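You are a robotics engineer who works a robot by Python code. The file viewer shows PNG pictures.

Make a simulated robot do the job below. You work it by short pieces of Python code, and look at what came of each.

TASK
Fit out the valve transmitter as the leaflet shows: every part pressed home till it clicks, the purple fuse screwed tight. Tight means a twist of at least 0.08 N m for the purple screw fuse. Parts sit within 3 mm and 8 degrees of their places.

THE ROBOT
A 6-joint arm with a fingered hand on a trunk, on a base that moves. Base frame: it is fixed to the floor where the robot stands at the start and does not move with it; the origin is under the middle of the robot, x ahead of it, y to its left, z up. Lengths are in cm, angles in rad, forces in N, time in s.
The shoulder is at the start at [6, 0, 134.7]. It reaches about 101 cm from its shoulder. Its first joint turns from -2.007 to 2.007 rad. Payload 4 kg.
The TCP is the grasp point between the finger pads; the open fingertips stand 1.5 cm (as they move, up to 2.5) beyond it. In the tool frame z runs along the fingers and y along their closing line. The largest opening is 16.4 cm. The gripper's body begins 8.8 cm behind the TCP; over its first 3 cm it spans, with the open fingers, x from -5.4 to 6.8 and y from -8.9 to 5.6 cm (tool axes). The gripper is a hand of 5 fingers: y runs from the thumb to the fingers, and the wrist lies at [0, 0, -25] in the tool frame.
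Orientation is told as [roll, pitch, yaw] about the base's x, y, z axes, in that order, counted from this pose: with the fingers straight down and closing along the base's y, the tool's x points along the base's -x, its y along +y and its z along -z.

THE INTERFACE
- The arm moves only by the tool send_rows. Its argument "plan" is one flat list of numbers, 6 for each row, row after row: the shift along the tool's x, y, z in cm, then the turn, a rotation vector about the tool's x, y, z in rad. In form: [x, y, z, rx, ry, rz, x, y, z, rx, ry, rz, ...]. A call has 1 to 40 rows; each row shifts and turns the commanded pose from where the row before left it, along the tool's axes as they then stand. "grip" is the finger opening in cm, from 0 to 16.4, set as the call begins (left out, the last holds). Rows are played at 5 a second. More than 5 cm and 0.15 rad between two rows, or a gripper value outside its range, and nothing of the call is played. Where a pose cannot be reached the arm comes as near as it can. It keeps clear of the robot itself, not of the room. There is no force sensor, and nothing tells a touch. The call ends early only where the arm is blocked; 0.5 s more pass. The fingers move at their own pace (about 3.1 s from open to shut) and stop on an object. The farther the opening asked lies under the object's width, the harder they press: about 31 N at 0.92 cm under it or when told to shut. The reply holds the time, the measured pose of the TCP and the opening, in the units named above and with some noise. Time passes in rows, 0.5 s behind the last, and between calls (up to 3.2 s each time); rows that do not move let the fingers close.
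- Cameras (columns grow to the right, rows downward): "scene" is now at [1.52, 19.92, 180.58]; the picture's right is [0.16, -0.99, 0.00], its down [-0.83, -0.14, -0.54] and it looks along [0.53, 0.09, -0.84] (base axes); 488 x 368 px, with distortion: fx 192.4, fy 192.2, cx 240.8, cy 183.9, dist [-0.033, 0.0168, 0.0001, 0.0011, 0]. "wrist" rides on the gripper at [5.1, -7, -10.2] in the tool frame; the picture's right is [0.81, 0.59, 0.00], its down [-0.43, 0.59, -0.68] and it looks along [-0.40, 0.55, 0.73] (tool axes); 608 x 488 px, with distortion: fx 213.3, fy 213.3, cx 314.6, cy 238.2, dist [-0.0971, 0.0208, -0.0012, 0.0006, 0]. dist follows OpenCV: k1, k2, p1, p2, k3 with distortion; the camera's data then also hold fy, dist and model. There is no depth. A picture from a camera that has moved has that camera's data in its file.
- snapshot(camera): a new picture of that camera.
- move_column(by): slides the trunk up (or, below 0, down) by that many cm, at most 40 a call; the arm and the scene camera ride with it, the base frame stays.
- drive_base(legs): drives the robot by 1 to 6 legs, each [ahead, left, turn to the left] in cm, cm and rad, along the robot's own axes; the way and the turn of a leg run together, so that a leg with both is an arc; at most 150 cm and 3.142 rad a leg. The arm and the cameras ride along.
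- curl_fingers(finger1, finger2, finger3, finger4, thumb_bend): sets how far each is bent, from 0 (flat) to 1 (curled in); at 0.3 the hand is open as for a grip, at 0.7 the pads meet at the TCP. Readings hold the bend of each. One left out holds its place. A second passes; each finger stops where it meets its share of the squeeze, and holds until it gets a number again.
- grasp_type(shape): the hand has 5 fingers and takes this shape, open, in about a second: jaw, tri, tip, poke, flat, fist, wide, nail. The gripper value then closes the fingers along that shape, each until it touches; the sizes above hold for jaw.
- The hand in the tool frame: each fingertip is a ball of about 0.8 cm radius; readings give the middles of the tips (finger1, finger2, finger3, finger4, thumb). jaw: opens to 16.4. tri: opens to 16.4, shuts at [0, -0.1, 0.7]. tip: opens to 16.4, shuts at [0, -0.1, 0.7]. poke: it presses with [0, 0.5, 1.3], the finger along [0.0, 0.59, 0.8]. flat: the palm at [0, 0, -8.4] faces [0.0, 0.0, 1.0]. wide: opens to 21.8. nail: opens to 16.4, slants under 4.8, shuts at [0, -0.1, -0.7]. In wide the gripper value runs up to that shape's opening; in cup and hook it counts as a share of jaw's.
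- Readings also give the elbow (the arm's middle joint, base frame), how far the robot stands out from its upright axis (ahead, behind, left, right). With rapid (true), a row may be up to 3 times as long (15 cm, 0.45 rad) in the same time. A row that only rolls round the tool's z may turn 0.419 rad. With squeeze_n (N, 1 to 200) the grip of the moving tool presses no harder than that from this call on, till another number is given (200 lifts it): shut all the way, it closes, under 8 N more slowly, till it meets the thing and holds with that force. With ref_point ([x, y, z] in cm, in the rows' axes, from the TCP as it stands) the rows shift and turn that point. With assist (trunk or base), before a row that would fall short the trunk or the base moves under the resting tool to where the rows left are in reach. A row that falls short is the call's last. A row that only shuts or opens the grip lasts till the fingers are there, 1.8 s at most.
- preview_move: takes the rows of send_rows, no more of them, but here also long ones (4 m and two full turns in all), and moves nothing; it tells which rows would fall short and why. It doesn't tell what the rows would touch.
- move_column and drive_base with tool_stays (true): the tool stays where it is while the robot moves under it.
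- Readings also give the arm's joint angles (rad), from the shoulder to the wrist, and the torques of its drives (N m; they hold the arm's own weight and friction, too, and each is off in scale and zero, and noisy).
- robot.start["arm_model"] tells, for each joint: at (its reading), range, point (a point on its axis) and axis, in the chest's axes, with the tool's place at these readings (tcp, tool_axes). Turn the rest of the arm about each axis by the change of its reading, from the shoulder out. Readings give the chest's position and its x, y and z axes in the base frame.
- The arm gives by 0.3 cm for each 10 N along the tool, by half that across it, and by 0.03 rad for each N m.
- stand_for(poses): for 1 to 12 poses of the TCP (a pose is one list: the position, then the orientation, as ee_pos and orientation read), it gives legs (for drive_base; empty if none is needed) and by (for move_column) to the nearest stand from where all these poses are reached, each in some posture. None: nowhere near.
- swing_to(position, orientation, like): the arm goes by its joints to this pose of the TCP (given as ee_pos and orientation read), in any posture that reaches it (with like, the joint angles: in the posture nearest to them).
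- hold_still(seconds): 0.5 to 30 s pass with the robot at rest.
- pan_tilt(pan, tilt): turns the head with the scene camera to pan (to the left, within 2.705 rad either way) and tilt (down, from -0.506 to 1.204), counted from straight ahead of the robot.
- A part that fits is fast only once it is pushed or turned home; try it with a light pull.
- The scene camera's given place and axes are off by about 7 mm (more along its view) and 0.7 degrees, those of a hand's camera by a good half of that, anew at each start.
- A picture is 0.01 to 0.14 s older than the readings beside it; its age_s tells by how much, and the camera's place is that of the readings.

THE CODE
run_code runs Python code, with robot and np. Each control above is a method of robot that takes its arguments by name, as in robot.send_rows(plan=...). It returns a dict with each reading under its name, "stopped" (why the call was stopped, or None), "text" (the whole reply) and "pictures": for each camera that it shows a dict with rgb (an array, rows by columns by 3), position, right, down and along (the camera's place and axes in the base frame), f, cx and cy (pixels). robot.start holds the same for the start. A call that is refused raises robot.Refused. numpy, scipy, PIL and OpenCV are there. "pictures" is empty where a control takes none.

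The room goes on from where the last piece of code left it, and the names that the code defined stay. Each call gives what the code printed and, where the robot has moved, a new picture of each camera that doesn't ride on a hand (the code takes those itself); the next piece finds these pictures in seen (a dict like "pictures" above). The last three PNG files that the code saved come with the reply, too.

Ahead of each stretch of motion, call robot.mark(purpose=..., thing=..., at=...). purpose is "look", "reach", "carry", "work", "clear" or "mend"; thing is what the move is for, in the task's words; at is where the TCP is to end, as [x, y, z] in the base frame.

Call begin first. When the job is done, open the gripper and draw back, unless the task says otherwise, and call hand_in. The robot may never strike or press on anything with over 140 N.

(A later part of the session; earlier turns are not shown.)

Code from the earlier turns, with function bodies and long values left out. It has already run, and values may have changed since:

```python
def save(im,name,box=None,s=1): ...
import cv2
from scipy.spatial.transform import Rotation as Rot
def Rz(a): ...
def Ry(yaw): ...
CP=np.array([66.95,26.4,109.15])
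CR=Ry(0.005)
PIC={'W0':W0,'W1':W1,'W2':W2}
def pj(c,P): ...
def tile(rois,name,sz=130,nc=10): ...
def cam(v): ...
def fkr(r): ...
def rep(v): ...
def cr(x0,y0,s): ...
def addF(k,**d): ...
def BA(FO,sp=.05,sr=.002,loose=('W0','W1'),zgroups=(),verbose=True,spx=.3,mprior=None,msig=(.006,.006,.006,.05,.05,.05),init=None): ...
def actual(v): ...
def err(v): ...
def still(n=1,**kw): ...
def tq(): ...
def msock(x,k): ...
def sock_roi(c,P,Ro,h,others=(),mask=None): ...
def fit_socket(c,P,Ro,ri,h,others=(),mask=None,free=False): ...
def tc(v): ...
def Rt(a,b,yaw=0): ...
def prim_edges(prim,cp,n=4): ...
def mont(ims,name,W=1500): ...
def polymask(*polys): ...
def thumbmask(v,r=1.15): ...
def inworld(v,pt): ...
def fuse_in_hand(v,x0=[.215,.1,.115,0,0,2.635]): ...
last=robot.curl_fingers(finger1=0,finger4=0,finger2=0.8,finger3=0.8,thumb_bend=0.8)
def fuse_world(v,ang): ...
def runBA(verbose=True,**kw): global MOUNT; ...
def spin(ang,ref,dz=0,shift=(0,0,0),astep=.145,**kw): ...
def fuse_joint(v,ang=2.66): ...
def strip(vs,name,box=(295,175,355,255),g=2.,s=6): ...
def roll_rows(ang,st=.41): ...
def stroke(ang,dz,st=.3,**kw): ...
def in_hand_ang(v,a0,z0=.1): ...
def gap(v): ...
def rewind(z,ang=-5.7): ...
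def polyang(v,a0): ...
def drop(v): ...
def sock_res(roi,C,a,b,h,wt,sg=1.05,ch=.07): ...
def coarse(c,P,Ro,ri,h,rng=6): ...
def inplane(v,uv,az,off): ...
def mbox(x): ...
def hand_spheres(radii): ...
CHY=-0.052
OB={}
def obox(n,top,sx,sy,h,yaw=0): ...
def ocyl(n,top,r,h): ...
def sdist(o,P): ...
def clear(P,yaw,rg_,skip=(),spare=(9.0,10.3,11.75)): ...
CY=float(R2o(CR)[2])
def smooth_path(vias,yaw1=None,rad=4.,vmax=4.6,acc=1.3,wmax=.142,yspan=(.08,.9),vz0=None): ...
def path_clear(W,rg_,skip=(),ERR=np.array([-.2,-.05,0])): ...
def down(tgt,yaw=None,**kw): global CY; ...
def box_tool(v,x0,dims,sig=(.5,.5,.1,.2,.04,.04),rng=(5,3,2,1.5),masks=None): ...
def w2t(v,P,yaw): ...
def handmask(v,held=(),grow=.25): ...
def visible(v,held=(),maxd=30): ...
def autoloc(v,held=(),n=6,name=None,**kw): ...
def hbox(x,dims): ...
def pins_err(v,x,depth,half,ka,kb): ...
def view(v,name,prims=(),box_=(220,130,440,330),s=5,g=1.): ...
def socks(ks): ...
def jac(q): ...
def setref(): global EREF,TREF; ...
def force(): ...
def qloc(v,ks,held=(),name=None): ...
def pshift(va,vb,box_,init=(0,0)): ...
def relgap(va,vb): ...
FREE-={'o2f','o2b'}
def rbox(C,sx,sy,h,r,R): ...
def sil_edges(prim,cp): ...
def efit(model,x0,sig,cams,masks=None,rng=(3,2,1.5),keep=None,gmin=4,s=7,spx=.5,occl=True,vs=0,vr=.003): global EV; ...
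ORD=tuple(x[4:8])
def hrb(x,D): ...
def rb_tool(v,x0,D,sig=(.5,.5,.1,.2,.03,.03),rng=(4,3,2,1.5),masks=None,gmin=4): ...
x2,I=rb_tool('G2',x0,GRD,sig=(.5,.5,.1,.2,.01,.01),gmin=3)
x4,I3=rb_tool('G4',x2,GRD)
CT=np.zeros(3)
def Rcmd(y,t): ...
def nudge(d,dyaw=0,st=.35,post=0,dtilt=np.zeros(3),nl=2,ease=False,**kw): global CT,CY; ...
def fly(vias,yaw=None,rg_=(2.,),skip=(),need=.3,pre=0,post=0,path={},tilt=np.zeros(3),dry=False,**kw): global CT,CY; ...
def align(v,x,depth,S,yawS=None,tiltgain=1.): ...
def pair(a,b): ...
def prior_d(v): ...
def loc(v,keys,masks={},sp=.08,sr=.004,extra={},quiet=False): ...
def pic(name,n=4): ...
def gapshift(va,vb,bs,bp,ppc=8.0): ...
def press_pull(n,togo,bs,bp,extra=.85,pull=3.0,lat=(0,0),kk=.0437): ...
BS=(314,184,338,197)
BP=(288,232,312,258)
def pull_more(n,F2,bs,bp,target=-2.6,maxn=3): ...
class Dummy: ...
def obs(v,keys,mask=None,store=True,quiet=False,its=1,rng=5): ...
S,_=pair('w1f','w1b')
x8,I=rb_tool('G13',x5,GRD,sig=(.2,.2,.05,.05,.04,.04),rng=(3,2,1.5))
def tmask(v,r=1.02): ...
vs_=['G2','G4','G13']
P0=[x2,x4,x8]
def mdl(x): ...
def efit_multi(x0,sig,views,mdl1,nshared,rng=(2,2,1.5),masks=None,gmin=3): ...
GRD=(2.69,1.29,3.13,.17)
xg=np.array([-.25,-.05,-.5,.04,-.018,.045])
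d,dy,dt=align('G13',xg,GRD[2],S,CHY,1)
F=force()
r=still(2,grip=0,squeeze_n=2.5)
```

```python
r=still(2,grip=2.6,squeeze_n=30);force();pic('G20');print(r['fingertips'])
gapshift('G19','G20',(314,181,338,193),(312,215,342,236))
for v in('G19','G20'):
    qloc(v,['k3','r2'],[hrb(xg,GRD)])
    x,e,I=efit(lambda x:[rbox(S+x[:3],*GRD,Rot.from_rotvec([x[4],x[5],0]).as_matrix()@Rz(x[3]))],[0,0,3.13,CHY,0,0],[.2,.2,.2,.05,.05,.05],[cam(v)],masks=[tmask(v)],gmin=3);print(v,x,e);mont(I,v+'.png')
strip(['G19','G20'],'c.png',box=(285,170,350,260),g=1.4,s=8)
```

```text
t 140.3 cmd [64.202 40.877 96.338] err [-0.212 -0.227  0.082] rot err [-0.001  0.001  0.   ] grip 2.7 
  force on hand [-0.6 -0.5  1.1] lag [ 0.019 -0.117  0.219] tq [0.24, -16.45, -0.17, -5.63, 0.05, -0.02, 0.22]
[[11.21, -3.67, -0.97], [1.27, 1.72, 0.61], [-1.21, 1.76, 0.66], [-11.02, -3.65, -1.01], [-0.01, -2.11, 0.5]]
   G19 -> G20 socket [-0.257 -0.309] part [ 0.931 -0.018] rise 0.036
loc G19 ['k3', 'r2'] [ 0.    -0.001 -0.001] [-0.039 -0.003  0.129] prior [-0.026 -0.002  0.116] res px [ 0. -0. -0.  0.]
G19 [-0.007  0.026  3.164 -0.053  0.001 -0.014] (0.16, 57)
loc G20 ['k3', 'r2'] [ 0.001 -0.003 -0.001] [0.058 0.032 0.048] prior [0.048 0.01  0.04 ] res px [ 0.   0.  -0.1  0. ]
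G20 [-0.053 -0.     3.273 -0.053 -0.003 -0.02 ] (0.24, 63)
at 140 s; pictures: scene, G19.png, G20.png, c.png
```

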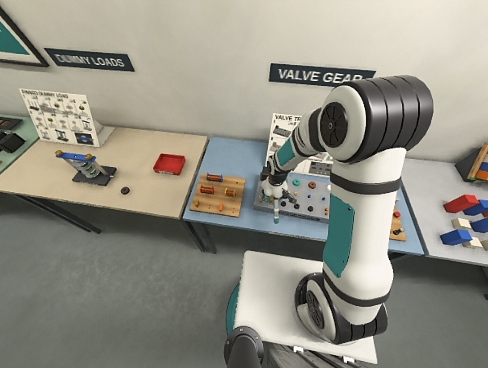

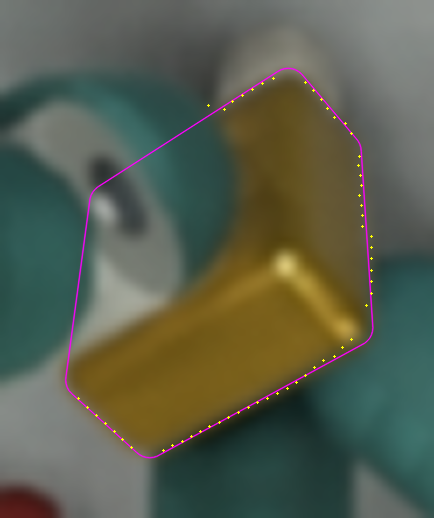

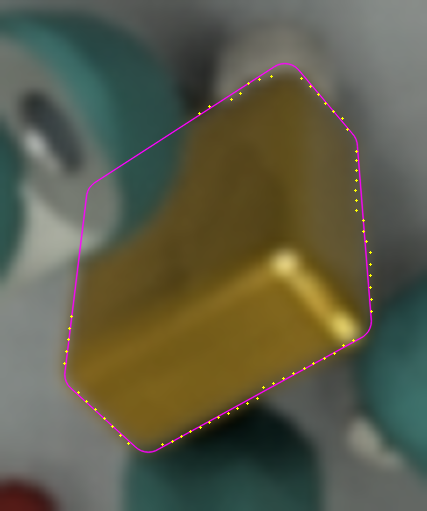

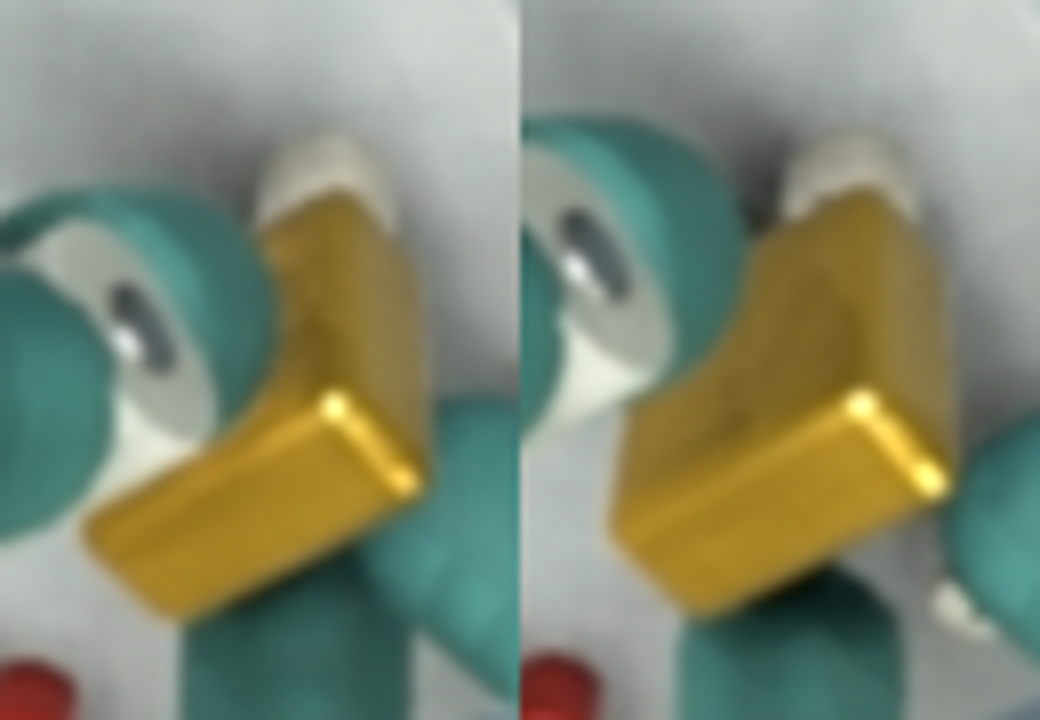

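```python
p,R=actual('G20');print(p-S,CT)
robot.mark(purpose='work',thing='gold part (first)',at=[64.3,40.7,96])
nudge([S[0]-p[0],S[1]-p[1]+.08,-.5],dtilt=-CT*.8,st=.3);setref()
r=still(2,grip=0,squeeze_n=5);force();pic('G21');print(r['fingertips'])
nudge([0,0,.45],st=.15,post=0);force();pic('G22');print(last['fingertips'])
for v in('G21','G22'):
    qloc(v,['k3','r2'],[hrb(xg,GRD)])
    x,e,I=efit(lambda x:[rbox(S+x[:3],*GRD,Rot.from_rotvec([x[4],x[5],0]).as_matrix()@Rz(x[3]))],[0,0,3.2,CHY,0,0],[.05,.05,.3,.05,.02,.02],[cam(v)],masks=[tmask(v)],gmin=3,rng=(5,3,2,1.5));print(v,x,e,'hand',actual(v)[0]-S)
strip(['G21','G22'],'c.png',box=(285,170,350,260),g=1.4,s=8)
```

```text
[-0.259 -0.032  3.503] [-0.02  -0.044  0.   ]
t 141.2 cmd [64.461 40.989 95.838] err [-0.201  0.011 -0.088] rot err [-0.004  0.002 -0.001] grip 2.7 
t 142.9 cmd [64.461 40.989 95.838] err [-0.221 -0.039 -0.098] rot err [-0.004  0.002 -0.001] grip 1.19 
  force on hand [-0.1  0.1  0.3] lag [-0.02 -0.05 -0.01] tq [-0.37, -16.83, 0.2, -5.19, -0.1, -0.09, 0.26]
[[10.08, -3.32, -0.05], [0.84, 1.18, 0.66], [-0.78, 1.3, 0.72], [-10.07, -3.25, -0.07], [-0.03, -1.41, 0.66]]
t 143.8 cmd [64.461 40.989 96.288] err [-0.171 -0.169  0.022] rot err [-0.004  0.002 -0.001] grip 1.29 
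  force on hand [ 0.3 -0.3 -0.7] lag [ 0.03 -0.18  0.11] tq [0.05, -16.97, -0.42, -5.33, 0.05, 0.0, 0.27]
[[9.47, -2.98, 0.32], [0.84, 1.18, 0.66], [-0.8, 1.24, 0.63], [-9.36, -3.13, 0.32], [-0.03, -1.41, 0.66]]
loc G21 ['k3', 'r2'] [ 0.001 -0.002 -0.002] [-0.008  0.119  0.063] prior [-0.013  0.131  0.017] res px [ 0.  -0.  -0.   0.1]
G21 [-0.012  0.015  3.206 -0.055  0.002 -0.007] (0.18, 60) hand [0.027 0.121 2.959]
loc G22 ['k3', 'r2'] [ 0.    -0.    -0.001] [-0.041  0.003  0.017] prior [-0.051  0.007  0.014] res px [-0.  0. -0.  0.]
G22 [ 0.008 -0.009  3.631 -0.052 -0.003 -0.001] (0.19, 63) hand [0.053 0.106 3.399]
at 144 s; pictures: scene, c.png
```

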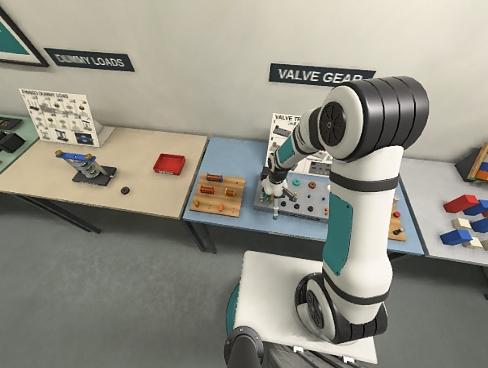

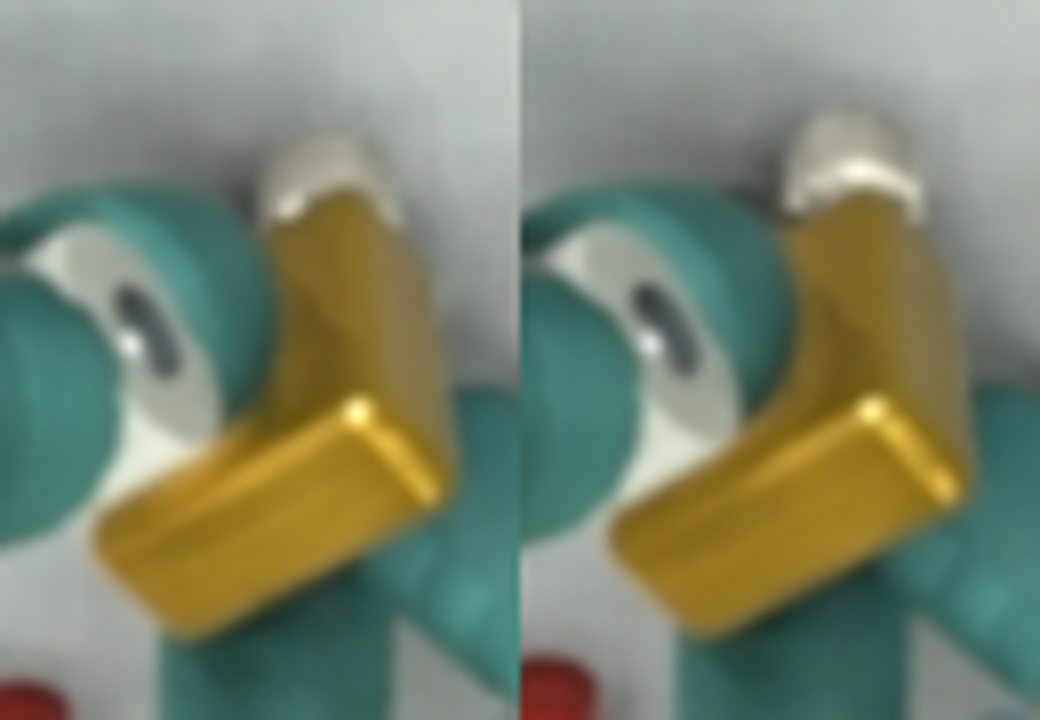

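```python
robot.mark(purpose='mend',thing='gold part (first)',at=[64.3,40.7,95.8])
still(1,grip=0,squeeze_n=200);nudge([0,0,.55],st=.55);nudge([0,0,-1.05],st=.35);setref();pic('G23');print(last['fingertips'])
BP2=(316,214,346,238);BC=(314,192,336,202)
for i in range(5):
    nudge([0,0,-.45],st=.23);F=force();v='G%d'%(24+i);pic(v);print(last['fingertips'])
    print('   socket',pshift('G23',v,(314,180,338,191)),'foot',pshift('G23',v,BC),'top',pshift('G23',v,BP2))
    if F[2]>46: break
strip(['G23','G25',v],'c.png',box=(285,170,350,260),g=1.4,s=7)
```

```text
t 144.5 cmd [64.461 40.989 96.288] err [-0.171 -0.159  0.022] rot err [-0.004  0.002 -0.001] grip 1.34 
t 145.1 cmd [64.461 40.989 96.838] err [-0.041 -0.189 -0.058] rot err [-0.004  0.002 -0.001] grip 1.34 
t 146.1 cmd [64.461 40.989 95.788] err [-0.221 -0.139 -0.048] rot err [-0.004  0.002 -0.001] grip 1.32 
[[8.88, -2.9, 0.45], [0.7, 1.1, 0.58], [-0.75, 1.06, 0.54], [-8.96, -2.93, 0.45], [-0.06, -1.22, 0.51]]
t 146.7 cmd [64.461 40.989 95.338] err [-0.211 -0.109  0.332] rot err [-0.004  0.    -0.001] grip 1.33 
  force on hand [0.6 0.5 8.8] lag [0.01 0.03 0.38] tq [-0.6, -13.3, -0.41, -2.08, -0.14, 0.19, 0.35]
[[8.88, -2.9, 0.45], [0.7, 1.1, 0.58], [-0.75, 1.06, 0.54], [-8.96, -2.93, 0.45], [-0.06, -1.22, 0.51]]
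   socket [-0.297  0.233] foot [-0.299  0.24 ] top [0.188 0.433]
t 147.5 cmd [64.461 40.989 94.888] err [-0.121 -0.079  0.642] rot err [-0.005 -0.002  0.001] grip 1.39 
  force on hand [-1.2 -1.6 17.2] lag [0.1  0.06 0.69] tq [-1.51, -9.61, -0.34, -2.31, -0.02, -0.33, 0.4]
[[8.88, -2.9, 0.45], [0.7, 1.1, 0.58], [-0.75, 1.06, 0.54], [-8.96, -2.93, 0.45], [-0.06, -1.22, 0.51]]
   socket [-0.146  0.496] foot [-0.2    0.838] top [0.347 1.073]
t 148.2 cmd [64.461 40.989 94.438] err [-0.101  0.041  0.942] rot err [-0.005 -0.002  0.001] grip 1.41 
  force on hand [-3.3 -1.7 28.5] lag [0.12 0.18 0.99] tq [-0.28, -5.91, -0.43, -0.69, 0.06, -0.86, 0.32]
[[8.88, -2.9, 0.45], [0.59, 1.14, 0.58], [-0.54, 1.08, 0.52], [-8.96, -2.93, 0.45], [-0.06, -1.22, 0.51]]
   socket [-0.706  1.1  ] foot [0.442 1.601] top [0.956 2.409]
t 148.9 cmd [64.461 40.989 93.988] err [-0.131 -0.089  1.282] rot err [-0.004 -0.005  0.   ] grip 1.47 
  force on hand [-3.6 -2.7 32.9] lag [0.09 0.05 1.33] tq [-0.04, -4.43, 0.31, -0.03, 0.24, -1.01, 0.2]
[[8.88, -2.9, 0.45], [0.6, 1.15, 0.45], [-0.49, 1.16, 0.36], [-8.96, -2.93, 0.45], [-0.06, -1.22, 0.51]]
   socket [0.186 1.732] foot [0.802 2.516] top [1.28  3.838]
t 149.6 cmd [64.461 40.989 93.538] err [-0.121 -0.089  1.372] rot err [-0.003 -0.005 -0.002] grip 1.51 
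  force on hand [-3.9 -2.1 34.6] lag [0.1  0.05 1.42] tq [-0.7, -3.72, -0.46, 0.16, 0.03, -1.03, 0.21]
[[8.88, -2.9, 0.45], [0.6, 1.15, 0.45], [-0.35, 1.07, 0.39], [-8.96, -2.93, 0.45], [-0.06, -1.22, 0.51]]
   socket [0.719 3.308] foot [1.869 4.006] top [2.127 6.615]
at 150 s; pictures: scene, c.png
```

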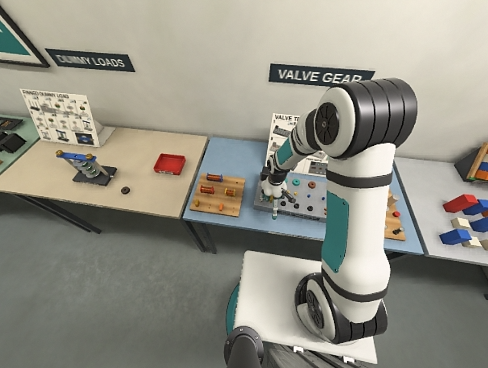

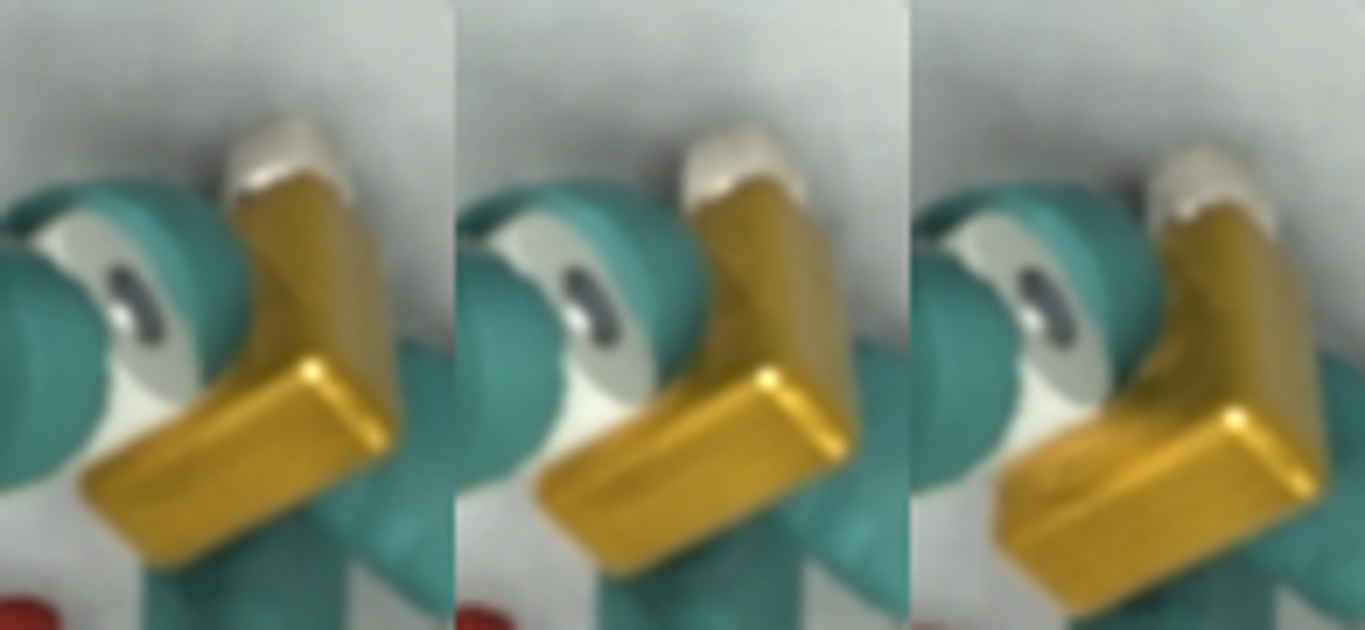

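```python
robot.mark(purpose='work',thing='gold part (first)',at=[64.3,40.7,95.3])
nudge([0,0,1.3],st=.3,post=1);F=force();pic('G30')
for i in range(7):
    nudge([np.clip(F[0]*.02,-.06,.06),np.clip(F[1]*.02,-.06,.06),float(np.clip(F[2]*.03,.07,.2))],post=1);F=force();v='G%d'%(31+i);pic(v)
    s_=pshift('G30',v,(314,184,338,195));f_=pshift('G30',v,(318,196,340,206));t_=pshift('G30',v,(318,220,348,244));print('   socket',s_,'foot',f_,'top',t_)
    if s_[1]-t_[1]<-1.0 or F[2]<-4.5: break
strip(['G30',v],'c.png',box=(285,170,350,260),g=1.4,s=7)
```

```text
t 151.0 cmd [64.461 40.989 94.838] err [-0.041 -0.099  0.302] rot err [-0.004  0.    -0.002] grip 1.42 
  force on hand [ 1.  -1.6  4.9] lag [0.18 0.04 0.35] tq [-1.17, -14.97, -0.26, -3.18, 0.14, 0.09, 0.2]
t 151.5 cmd [64.481 40.956 94.986] err [-0.071 -0.066  0.164] rot err [-0.004  0.    -0.002] grip 1.41 
  force on hand [ 1.7 -0.3  3.2] lag [0.15  0.073 0.212] tq [-0.27, -15.4, -0.93, -2.82, 0.09, 0.37, 0.2]
   socket [-0.124 -0.048] foot [-0.018  0.007] top [-0.032 -0.088]
t 152.0 cmd [64.516 40.95  95.083] err [-0.116 -0.08   0.087] rot err [-0.004 -0.002  0.002] grip 1.41 
  force on hand [ 2.4  2.8 -0.1] lag [0.105 0.059 0.134] tq [1.1, -16.19, -0.27, -2.7, -0.17, 0.79, 0.16]
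   socket [0.002 0.336] foot [-0.086  0.017] top [ 0.095 -0.028]
t 152.5 cmd [64.564 41.006 95.153] err [-0.154 -0.136  0.037] rot err [-0.004  0.003 -0.001] grip 1.4 
  force on hand [ 1.2  1.7 -2. ] lag [0.067 0.003 0.084] tq [0.07, -17.02, -0.02, -4.27, -0.2, 0.46, 0.39]
   socket [-0.08   0.052] foot [-0.077 -0.062] top [ 0.064 -0.253]
t 153.0 cmd [64.588 41.04  95.223] err [-0.178 -0.16  -0.033] rot err [-0.004  0.003 -0.001] grip 1.4 
  force on hand [ 0.8  1.7 -2.8] lag [ 0.043 -0.021  0.014] tq [0.14, -17.15, -0.37, -4.87, -0.21, 0.4, 0.26]
   socket [-0.117 -0.203] foot [-0.064 -0.084] top [ 0.001 -0.387]
t 153.6 cmd [64.605 41.073 95.293] err [-0.235 -0.203  0.177] rot err [-0.004  0.003 -0.001] grip 1.39 
  force on hand [ 0.4  0.1 -0.2] lag [-0.014 -0.064  0.224] tq [-0.06, -16.03, -0.38, -5.08, -0.01, 0.2, 0.23]
   socket [ 0.177 -1.02 ] foot [ 0.073 -0.114] top [-0.173 -0.286]
t 154.1 cmd [64.613 41.074 95.363] err [-0.223 -0.194  0.077] rot err [-0.004  0.003 -0.001] grip 1.4 
  force on hand [-0.3 -0.   1.6] lag [-0.002 -0.055  0.124] tq [-0.57, -16.0, -0.35, -4.72, -0.1, -0.02, 0.29]
   socket [ 0.097 -1.103] foot [-0.067 -0.542] top [-0.178 -0.312]
t 154.6 cmd [64.608 41.073 95.433] err [-0.208 -0.273  0.017] rot err [-0.004  0.003 -0.001] grip 1.4 
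  force on hand [ 0.  -0.4  0.3] lag [ 0.014 -0.134  0.064] tq [-0.27, -16.3, -0.46, -5.04, 0.01, 0.04, 0.21]
   socket [ 0.061 -1.646] foot [ 0.336 -1.039] top [-0.209 -0.276]
at 155 s; pictures: scene, c.png
```

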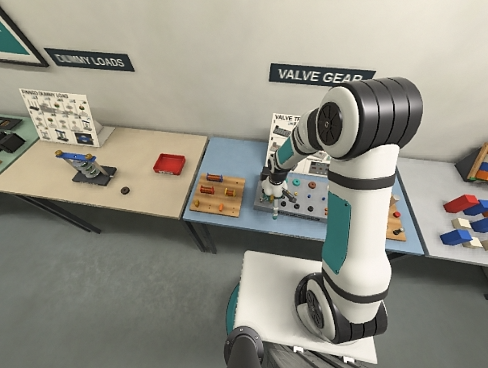

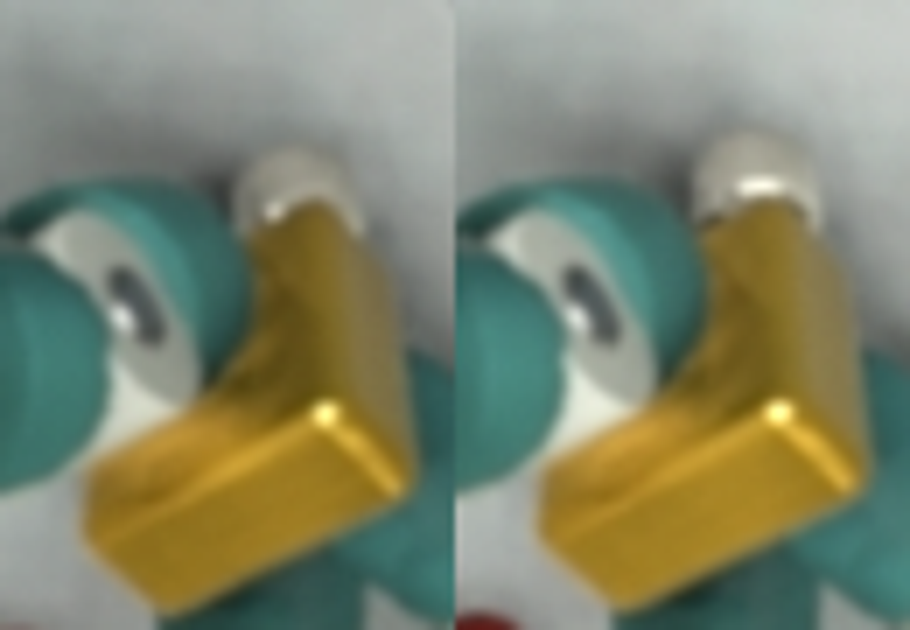

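```python
ims=[]
for v in('G6','G10q','G10r','G10s','G11','G12','G16','G17','G18','G19','G20','G21','G30','G34','G35','G37'):
    m=handmask(v,[hrb(xg,GRD)],grow=-.08).astype(float);loc(v,['k3','r2'],masks={k:m for k in('k3','r2')},quiet=True)
    x,e,I=efit(lambda x:[rbox(S+[x[0],x[1],x[2]]+Rot.from_rotvec([x[4],x[5],0]).as_matrix()@[0,0,3.13],*GRD,Rot.from_rotvec([x[4],x[5],0]).as_matrix()@Rz(x[3]))],[0,0,.1,CHY,0,0],[.05,.05,.3,.1,.15,.15],[cam(v)],masks=[tmask(v)],gmin=3,rng=(4,3,2,1.5),s=4);ims+=I
    print(v,'foot',x[:3],'yaw',round(x[3]-CHY,3),'tilt',x[4:],e)
mont(ims,'a.png')
```

```text
G6 foot [ 0.008 -0.01   0.272] yaw 0.028 tilt [0.002 0.015] (0.19, 59)
G10q foot [0.009 0.008 0.114] yaw 0.017 tilt [ 0.008 -0.013] (0.16, 62)
G10r foot [0.002 0.01  0.135] yaw 0.015 tilt [ 0.    -0.008] (0.16, 63)
G10s foot [0.002 0.003 0.305] yaw 0.022 tilt [-0.003 -0.013] (0.14, 62)
G11 foot [-0.006  0.006  0.184] yaw 0.01 tilt [-0.019  0.001] (0.16, 63)
G12 foot [ 0.002 -0.024  0.387] yaw 0.048 tilt [-0.044  0.037] (0.24, 59)
G16 foot [ 0.013 -0.001  0.088] yaw -0.002 tilt [ 0.008 -0.022] (0.18, 62)
G17 foot [0.001 0.013 0.182] yaw -0.027 tilt [ 0.004 -0.03 ] (0.17, 61)
G18 foot [0.019 0.001 0.075] yaw -0.004 tilt [-0.017 -0.011] (0.22, 61)
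G19 foot [0.014 0.    0.098] yaw -0.001 tilt [ 0.009 -0.022] (0.16, 61)
G20 foot [ 0.002 -0.014  0.188] yaw -0.004 tilt [ 0.008 -0.03 ] (0.19, 66)
G21 foot [ 0.011 -0.001  0.136] yaw -0.013 tilt [ 0.011 -0.027] (0.14, 61)
G30 foot [0.014 0.002 0.122] yaw -0.029 tilt [ 0.006 -0.024] (0.15, 68)
G34 foot [0.003 0.007 0.148] yaw -0.032 tilt [ 0.004 -0.022] (0.1, 67)
G35 foot [ 0.005 -0.005  0.31 ] yaw -0.031 tilt [-0.006 -0.008] (0.12, 65)
G37 foot [ 0.003 -0.013  0.397] yaw -0.016 tilt [-0.007  0.009] (0.14, 64)
at 155 s; pictures: a.png
```

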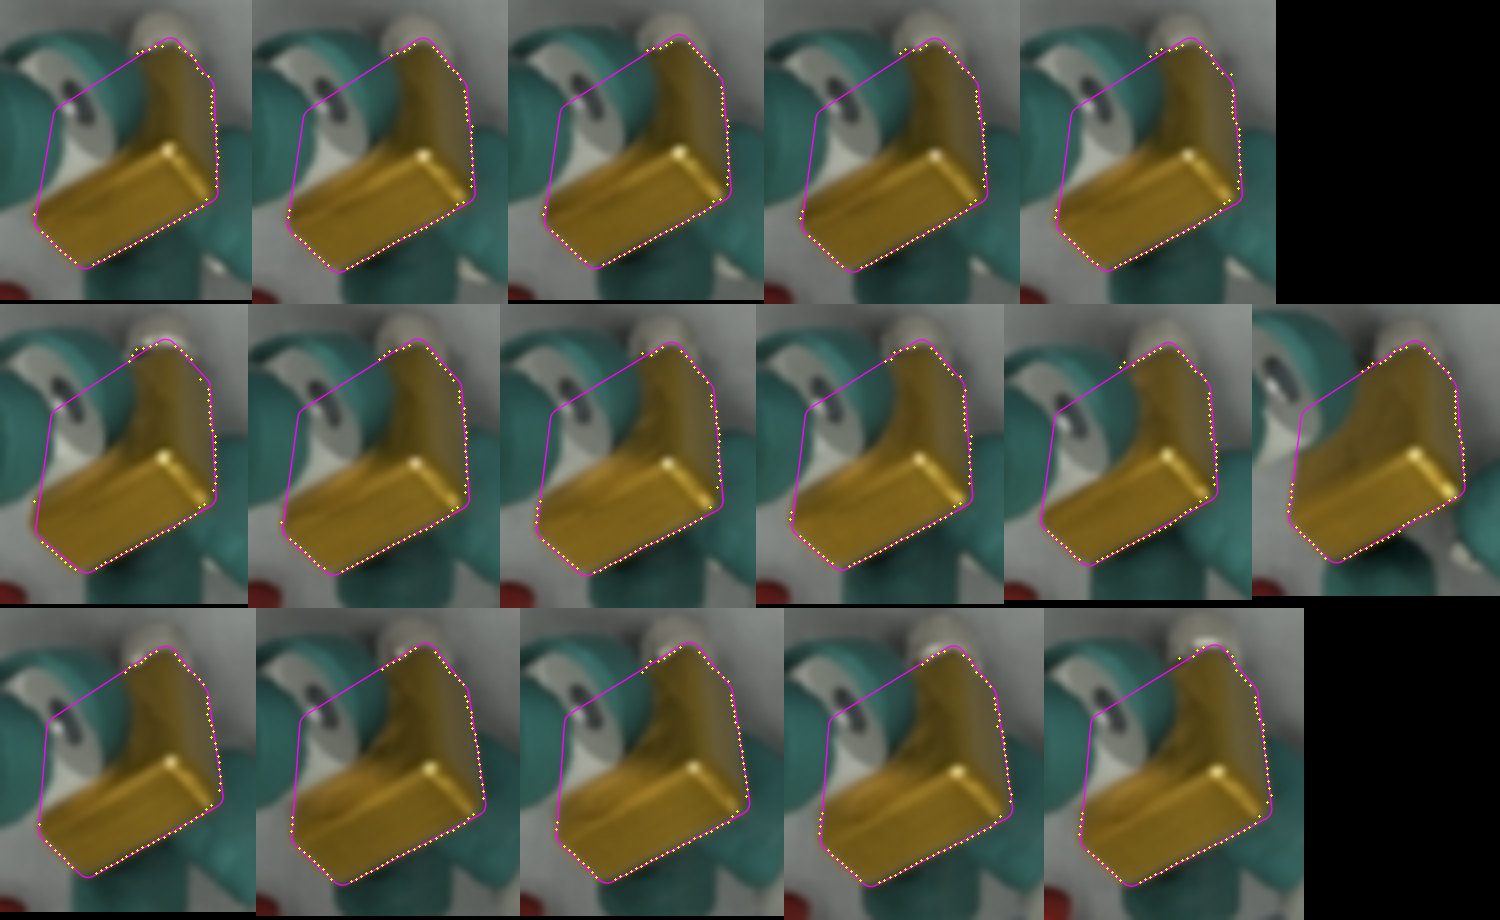

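```python
def seatfit(v,S,D,yaw,ks,rng=(4,3,2,1.5),held=None,z0=.1):
    m=handmask(v,[] if held is None else [held],grow=-.08).astype(float);loc(v,ks,masks={k:m for k in ks},quiet=True)
    def mdl(x):
        R=Rot.from_rotvec([x[4],x[5],0]).as_matrix();return [rbox(S+x[:3]+R@[0,0,D[2]],*D,R@Rz(x[3]))]
    x,e,I=efit(mdl,[0,0,z0,yaw,0,0],[.05,.05,.3,.1,.15,.15],[cam(v)],masks=[tmask(v)],gmin=3,rng=rng,s=5)
    print(v,'foot',x[:3],'yaw',round(x[3]-yaw,3),'tilt',x[4:],e,'hand z',round(actual(v)[0][2],2));return x,I
def slip_pull(n,F,sq=2.0,lift=.65):
    nudge([0,0,.04*max(F[2]-5,0)],st=.2,post=1,grip=0,squeeze_n=sq);force();pic(n+'a')
    nudge([0,0,lift],st=.17);force();pic(n+'b');print(last['fingertips'])
robot.mark(purpose='mend',thing='gold part (first)',at=[64.3,40.7,95.3])
nudge([0,0,.75],st=.4);nudge([0,0,-1.0],st=.35);setref();nudge([0,0,-.95],st=.3,post=1);F=force();pic('G40')
robot.mark(purpose='work',thing='gold part (first)',at=[64.3,40.7,95.7])
slip_pull('G41',F);ims=[]
for v in('G40','G41a','G41b'): ims+=seatfit(v,S,GRD,CHY,['k3','r2'])[1]
mont(ims,'a.png')
```

```text
t 155.3 cmd [64.608 41.073 96.183] err [-0.228 -0.243 -0.023] rot err [-0.004  0.001 -0.001] grip 1.4 
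t 156.2 cmd [64.608 41.073 95.183] err [-0.198 -0.123  0.027] rot err [-0.006  0.004 -0.001] grip 1.4 
t 157.3 cmd [64.608 41.073 94.233] err [-0.208 -0.213  0.847] rot err [-0.004  0.    -0.001] grip 1.42 
  force on hand [-3.5  0.7 18.9] lag [-0.01 -0.09  0.82] tq [-0.64, -9.9, -0.36, -2.73, 0.04, -0.76, 0.31]
t 158.6 cmd [64.608 41.073 94.788] err [-0.168 -0.183  0.262] rot err [-0.002  0.002 -0.001] grip 1.31 
  force on hand [-1.8  1.1  5.4] lag [ 0.03  -0.06   0.236] tq [-0.27, -15.15, -0.04, -4.53, 0.11, -0.36, 0.25]
t 159.7 cmd [64.608 41.073 95.438] err [-0.048 -0.203 -0.078] rot err [-0.002  0.002 -0.001] grip 1.19 
  force on hand [-0.5  3.  -2.8] lag [ 0.15  -0.08  -0.104] tq [0.08, -18.14, 0.14, -5.15, -0.09, 0.08, 0.16]
[[10.53, -3.41, -0.41], [0.78, 1.13, 0.67], [-0.69, 1.24, 0.66], [-10.56, -3.44, -0.41], [0.02, -1.59, 0.74]]
G40 foot [0.007 0.002 0.101] yaw -0.023 tilt [-0.    -0.019] (0.14, 69) hand z 95.04
G41a foot [0.001 0.005 0.176] yaw -0.029 tilt [ 0.001 -0.02 ] (0.12, 70) hand z 95.11
G41b foot [ 0.005 -0.004  0.158] yaw -0.026 tilt [ 0.005 -0.021] (0.12, 69) hand z 95.35
at 160 s; pictures: scene, a.png
```

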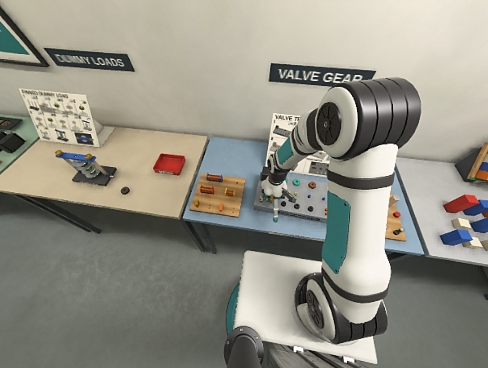

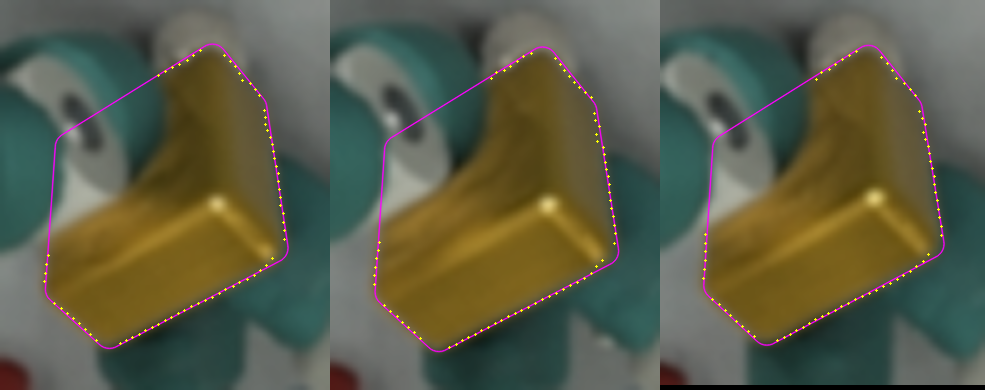

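```python
robot.mark(purpose='clear',thing='gold part (first)',at=[64.3,40.7,100])
still(1,grip=2.9,squeeze_n=200);pic('G42');seatfit('G42',S,GRD,CHY,['k3','r2'])
HELD=None;FREE-={'w1f','w1b'};obox('p_w1',S+[0,0,3.2],2.7,1.3,3.2,CHY)
robot.mark(purpose='reach',thing='orange part (second)',at=[59.23,63.78,89.3])
fly([CP+[0,0,5],[59.5,55,99.5],[59.4,63.8,97],[59.4,63.8,93.4]],-np.pi,rg_=(2.2,),skip=['p_w1','s_w1f','s_w1b'],path=dict(yspan=(.12,.85)));pic('P1');rep('P1');print(last['joint angles'])
def rb_world(v,x0,D,sig=(1,1,.08,.05),rng=(5,3,2,1.5),gmin=3):
    x,e,I=efit(lambda x:[rbox(x[:3],*D,Rz(x[3]))],x0,sig,[cam(v)],masks=[tmask(v,1.1)],rng=rng,gmin=gmin);print(v,'world',x,e);return x,I
xw,I=rb_world('P1',[59.23,63.78,89.31,.004],ORD);mont(I,'a.png');save(PIC['P1']['rgb'],'b.png',None,2)
```

```text
t 161.1 cmd [64.608 41.073 95.438] err [-0.178 -0.153 -0.068] rot err [-0.002  0.002 -0.001] grip 2.92 
G42 foot [ 0.004 -0.004  0.147] yaw -0.02 tilt [ 0.002 -0.02 ] (0.1, 76) hand z 95.46
rows 28 clearance (2.19, 's_r1', 0)
t 167.1 cmd [59.4 63.8 93.4] err [-0.09 -0.13 -0.08] rot err [-0.001  0.008 -0.003] grip 2.93 
P1 cam-cmd [-0.179 -0.217  0.001] [-0.001  0.006  0.   ] | ee-cam [ 0.089  0.087 -0.081] [ 0.     0.002 -0.003] | fk-cam [-0.146  0.021 -0.037] [ 0.002 -0.001 -0.001]
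[-0.794, 0.716, 0.0, 1.869, 0.01, 0.559, 2.363]
P1 world [59.238 64.006 89.303  0.005] (0.12, 43)
at 167 s; pictures: scene, a.png, b.png
```

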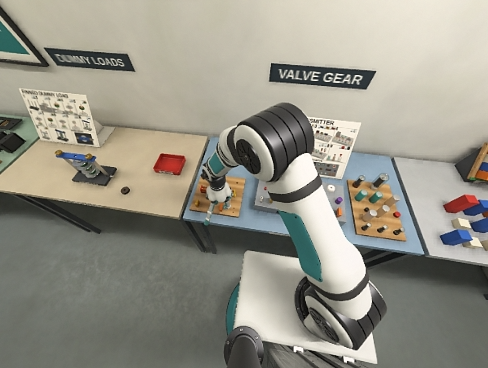

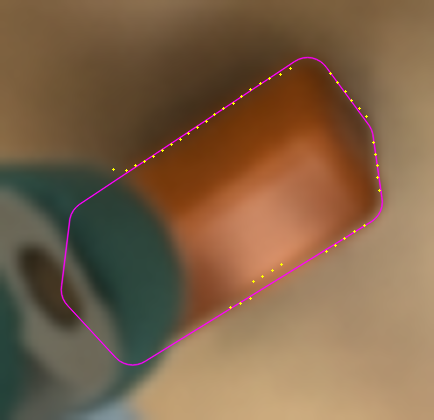

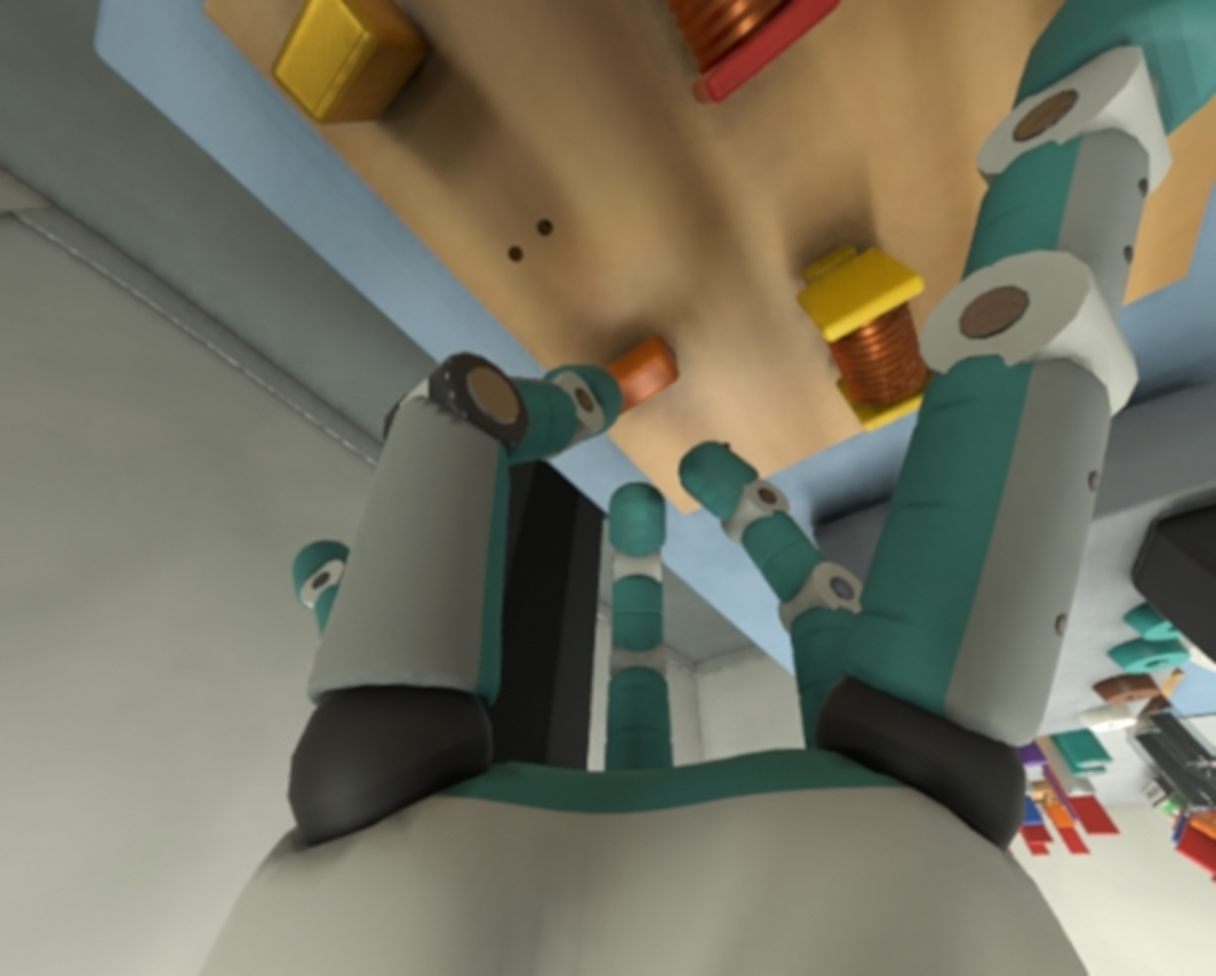

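```python
def grasp_rb(n,v,xw,D,ztop_tool,yaw,yc=-.06,tol=.12):
    R=Ry(yaw);tgt=np.array(xw[:3])-R@[0,yc,ztop_tool];p,Ra=actual(v);ye=np.arctan2(*(Ra@Ry(CY).T)[[1,0],0])
    down(tgt-err(v),yaw-ye);v2=n+'2';pic(v2)
    x2,I=rb_tool(v2,w2t(v2,xw[:3],xw[3]),D,sig=(.5,.5,.08,.1,.01,.01),masks=[tmask(v2,1.1)],gmin=3)
    e=np.array([x2[0],x2[1]-yc,0])
    if abs(e[1])>tol or abs(e[0])>.25:
        nudge(CR@e);v2=n+'2b';pic(v2);x2,I=rb_tool(v2,x2-np.r_[e,0,0,0],D,sig=(.5,.5,.05,.1,.01,.01),masks=[tmask(v2,1.1)],gmin=3)
    assert abs(x2[0])<.4 and abs(x2[1]-yc)<.3
    r=still(2,grip=0,squeeze_n=200);print(r['fingertips']);pic(n+'3');x3,I2=rb_tool(n+'3',x2,D,sig=(.3,.3,.06,.05,.05,.05),masks=[tmask(n+'3')],gmin=3)
    mont(I+I2,'a.png');return x2,x3
x2,x3=grasp_rb('P','P1',xw,ORD,-.05,-np.pi+.004)
```

```text
t 168.5 cmd [59.394 64.109 89.306] err [-0.144 -0.159 -0.026] rot err [-0.     0.004 -0.005] grip 2.93 
P2 in hand [-0.043 -0.068  0.003  0.036  0.     0.   ] (0.12, 62)
t 170.4 cmd [59.394 64.109 89.306] err [-0.144 -0.169 -0.016] rot err [-0.     0.004 -0.005] grip 1.53 
[[10.14, -3.24, 0.03], [0.69, 1.1, 0.67], [-0.56, 1.08, 0.51], [-9.88, -3.26, 0.01], [-0.11, -1.34, 0.46]]
P3 in hand [-0.169 -0.022 -0.026  0.02   0.005 -0.014] (0.15, 59)
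at 170 s; pictures: scene, a.png
```

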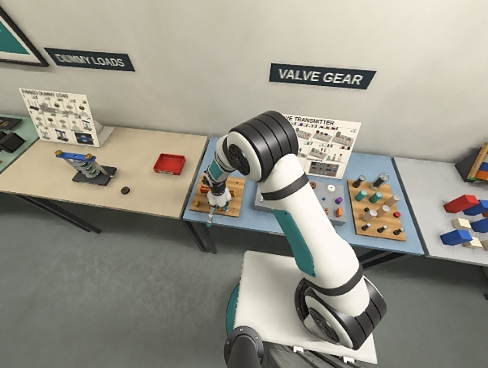

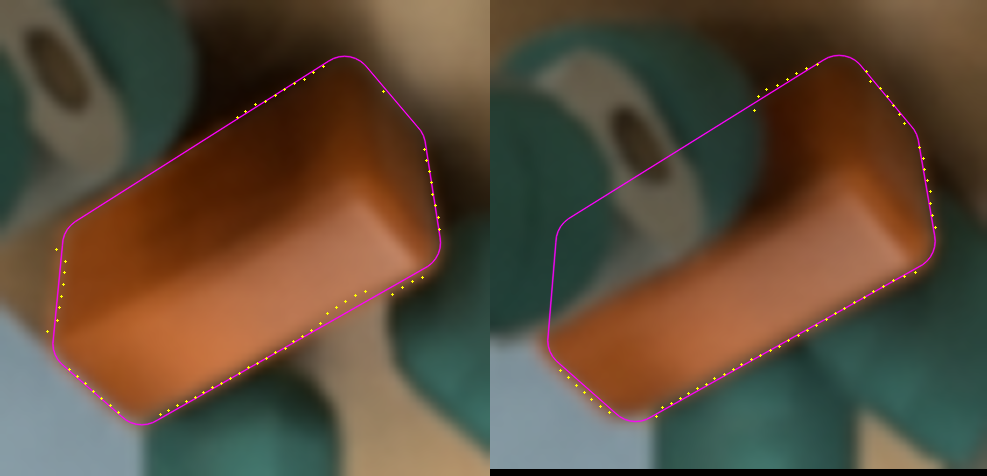

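```python
def hover_pose(x,depth,S,yawS,yaw_near,h,ERR):
    """TCP command, yaw, tilt that puts the held part plumb with its foot h above S"""
    Rp=Ry(yaw_near)@Rt(x[4],x[5],x[3]);dy=0 if yawS is None else (yawS-np.arctan2(Rp[1,0],Rp[0,0])+np.pi/2)%np.pi-np.pi/2
    y=yaw_near+dy;Rp=Ry(y)@Rt(x[4],x[5],x[3]);t=np.cross(Rp[:,2],[0,0,1.]);R=Rcmd(y,t)
    foot=R@(x[:3]-Rt(x[4],x[5],x[3])[:,2]*depth);return np.array(S)+[0,0,h]-foot-ERR,y,t-np.array([-.003,.003,0])
def locv(v,held,n=5,name='c.png',force_=None,ex=()):
    ks=force_ or [k for k in visible(v,held,maxd=24) if k not in ex][:n];m=handmask(v,held,grow=-.08).astype(float);rs=loc(v,ks,masks={k:m for k in ks})
    if name and rs: tile(rs,name,130,len(rs))
    return ks
robot.mark(purpose='carry',thing='orange part (second)',at=[63,15.3,94.8])
del OB['or2'];HELD=np.array([[sx,0,z,.75] for sx in(-1.1,1.1) for z in(.7,1.3,2.1)])
S,yS=pair('o1f','o1b');tgt,y,t=hover_pose(x3,ORD[2],S,CHY,-np.pi,1.6,np.array([-.22,-.12,0]));print(tgt,y,t)
fly([CP+[0,0,11],[60.5,40,100.8],[tgt[0],tgt[1]+1,100],tgt],y,rg_=(1.3,),skip=['lboard','s_o1f','s_o1b'],tilt=t);pic('P4');setref();print(last['fingertips'])
x4,I=rb_tool('P4',x3,ORD,sig=(.2,.2,.05,.03,.03,.03),masks=[tmask('P4')]);ks=locv('P4',[hrb(x4,ORD)]);d,dy,dt=align('P4',x4,ORD[2],S,CHY)
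view('P4','a.png',socks(['o1f','o1b']+ks),box_=(150,10,480,330),s=4);mont(I,'b.png')
```

```text
[63.417 15.399 96.381] -3.213807040624441 [-0.003 -0.017  0.   ]
rows 18 clearance (1.3, 'rcoil', 0)
t 175.1 cmd [63.417 15.399 96.381] err [-0.007 -0.209  0.079] rot err [-0.001  0.007  0.003] grip 1.53 
[[9.48, -3.08, 0.29], [0.67, 1.0, 0.47], [-0.67, 0.93, 0.43], [-8.88, -2.97, 0.45], [-0.01, -1.4, 0.55]]
P4 in hand [-0.179 -0.091 -0.041  0.006  0.006 -0.013] (0.13, 55)
loc P4 ['k1', 'b1'] [ 0.001  0.001 -0.001] [ 0.078  0.037 -0.001] prior [ 0.05   0.02  -0.032] res px [-0.  -0.   0.1  0. ]
to go [-0.191  0.012 -1.713] dyaw 0.0115 dtilt [-0.002  0.001  0.   ]
at 175 s; pictures: scene, c.png, a.png, b.png
```

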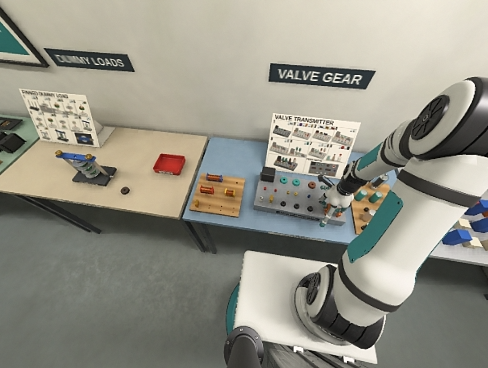

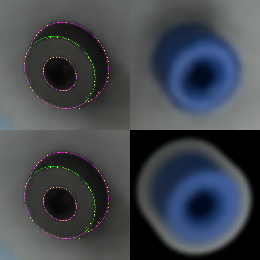

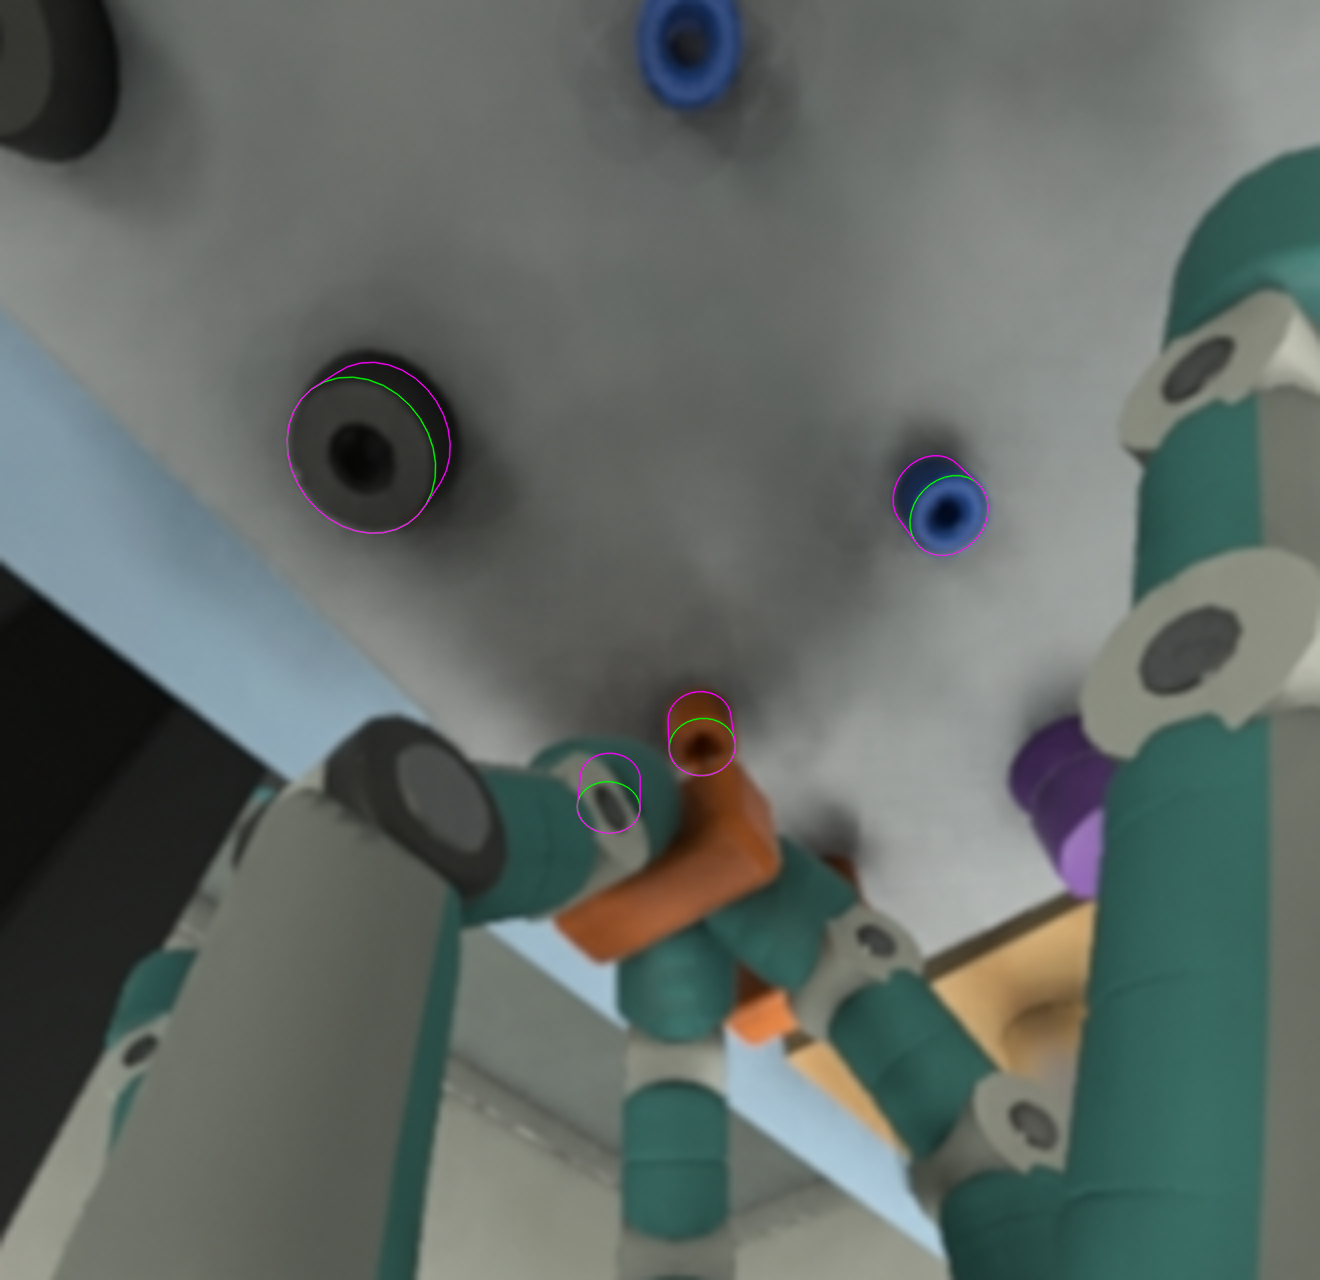

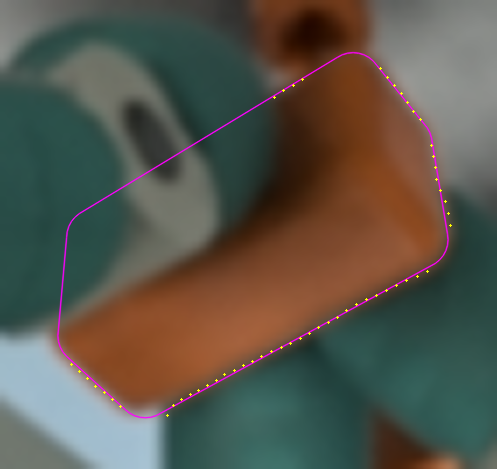

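```python
import inspect
robot.mark(purpose='work',thing='orange box',at=[float(a) for a in CP+d])
nudge(d+[0,0,.15],dy,dtilt=dt,ease=True);F=force();pic('P5')
x5,I=seatfit('P5',S,ORD,CHY,['k1','b1']);mont(I,'a.png')
```

```text
t 176.6 cmd [63.226 15.411 94.818] err [-0.126 -0.201 -0.038] rot err [-0.002  0.006  0.   ] grip 1.52 
  force on hand [-1.8 -1.8  1.8] lag [-0.119  0.008 -0.117] tq [-1.55, -16.48, -0.4, -5.03, 0.33, -0.44, 0.25]
P5 foot [0.012 0.008 0.24 ] yaw -0.006 tilt [-0.01   0.027] (0.14, 54) hand z 94.91
at 177 s; pictures: scene, a.png
```

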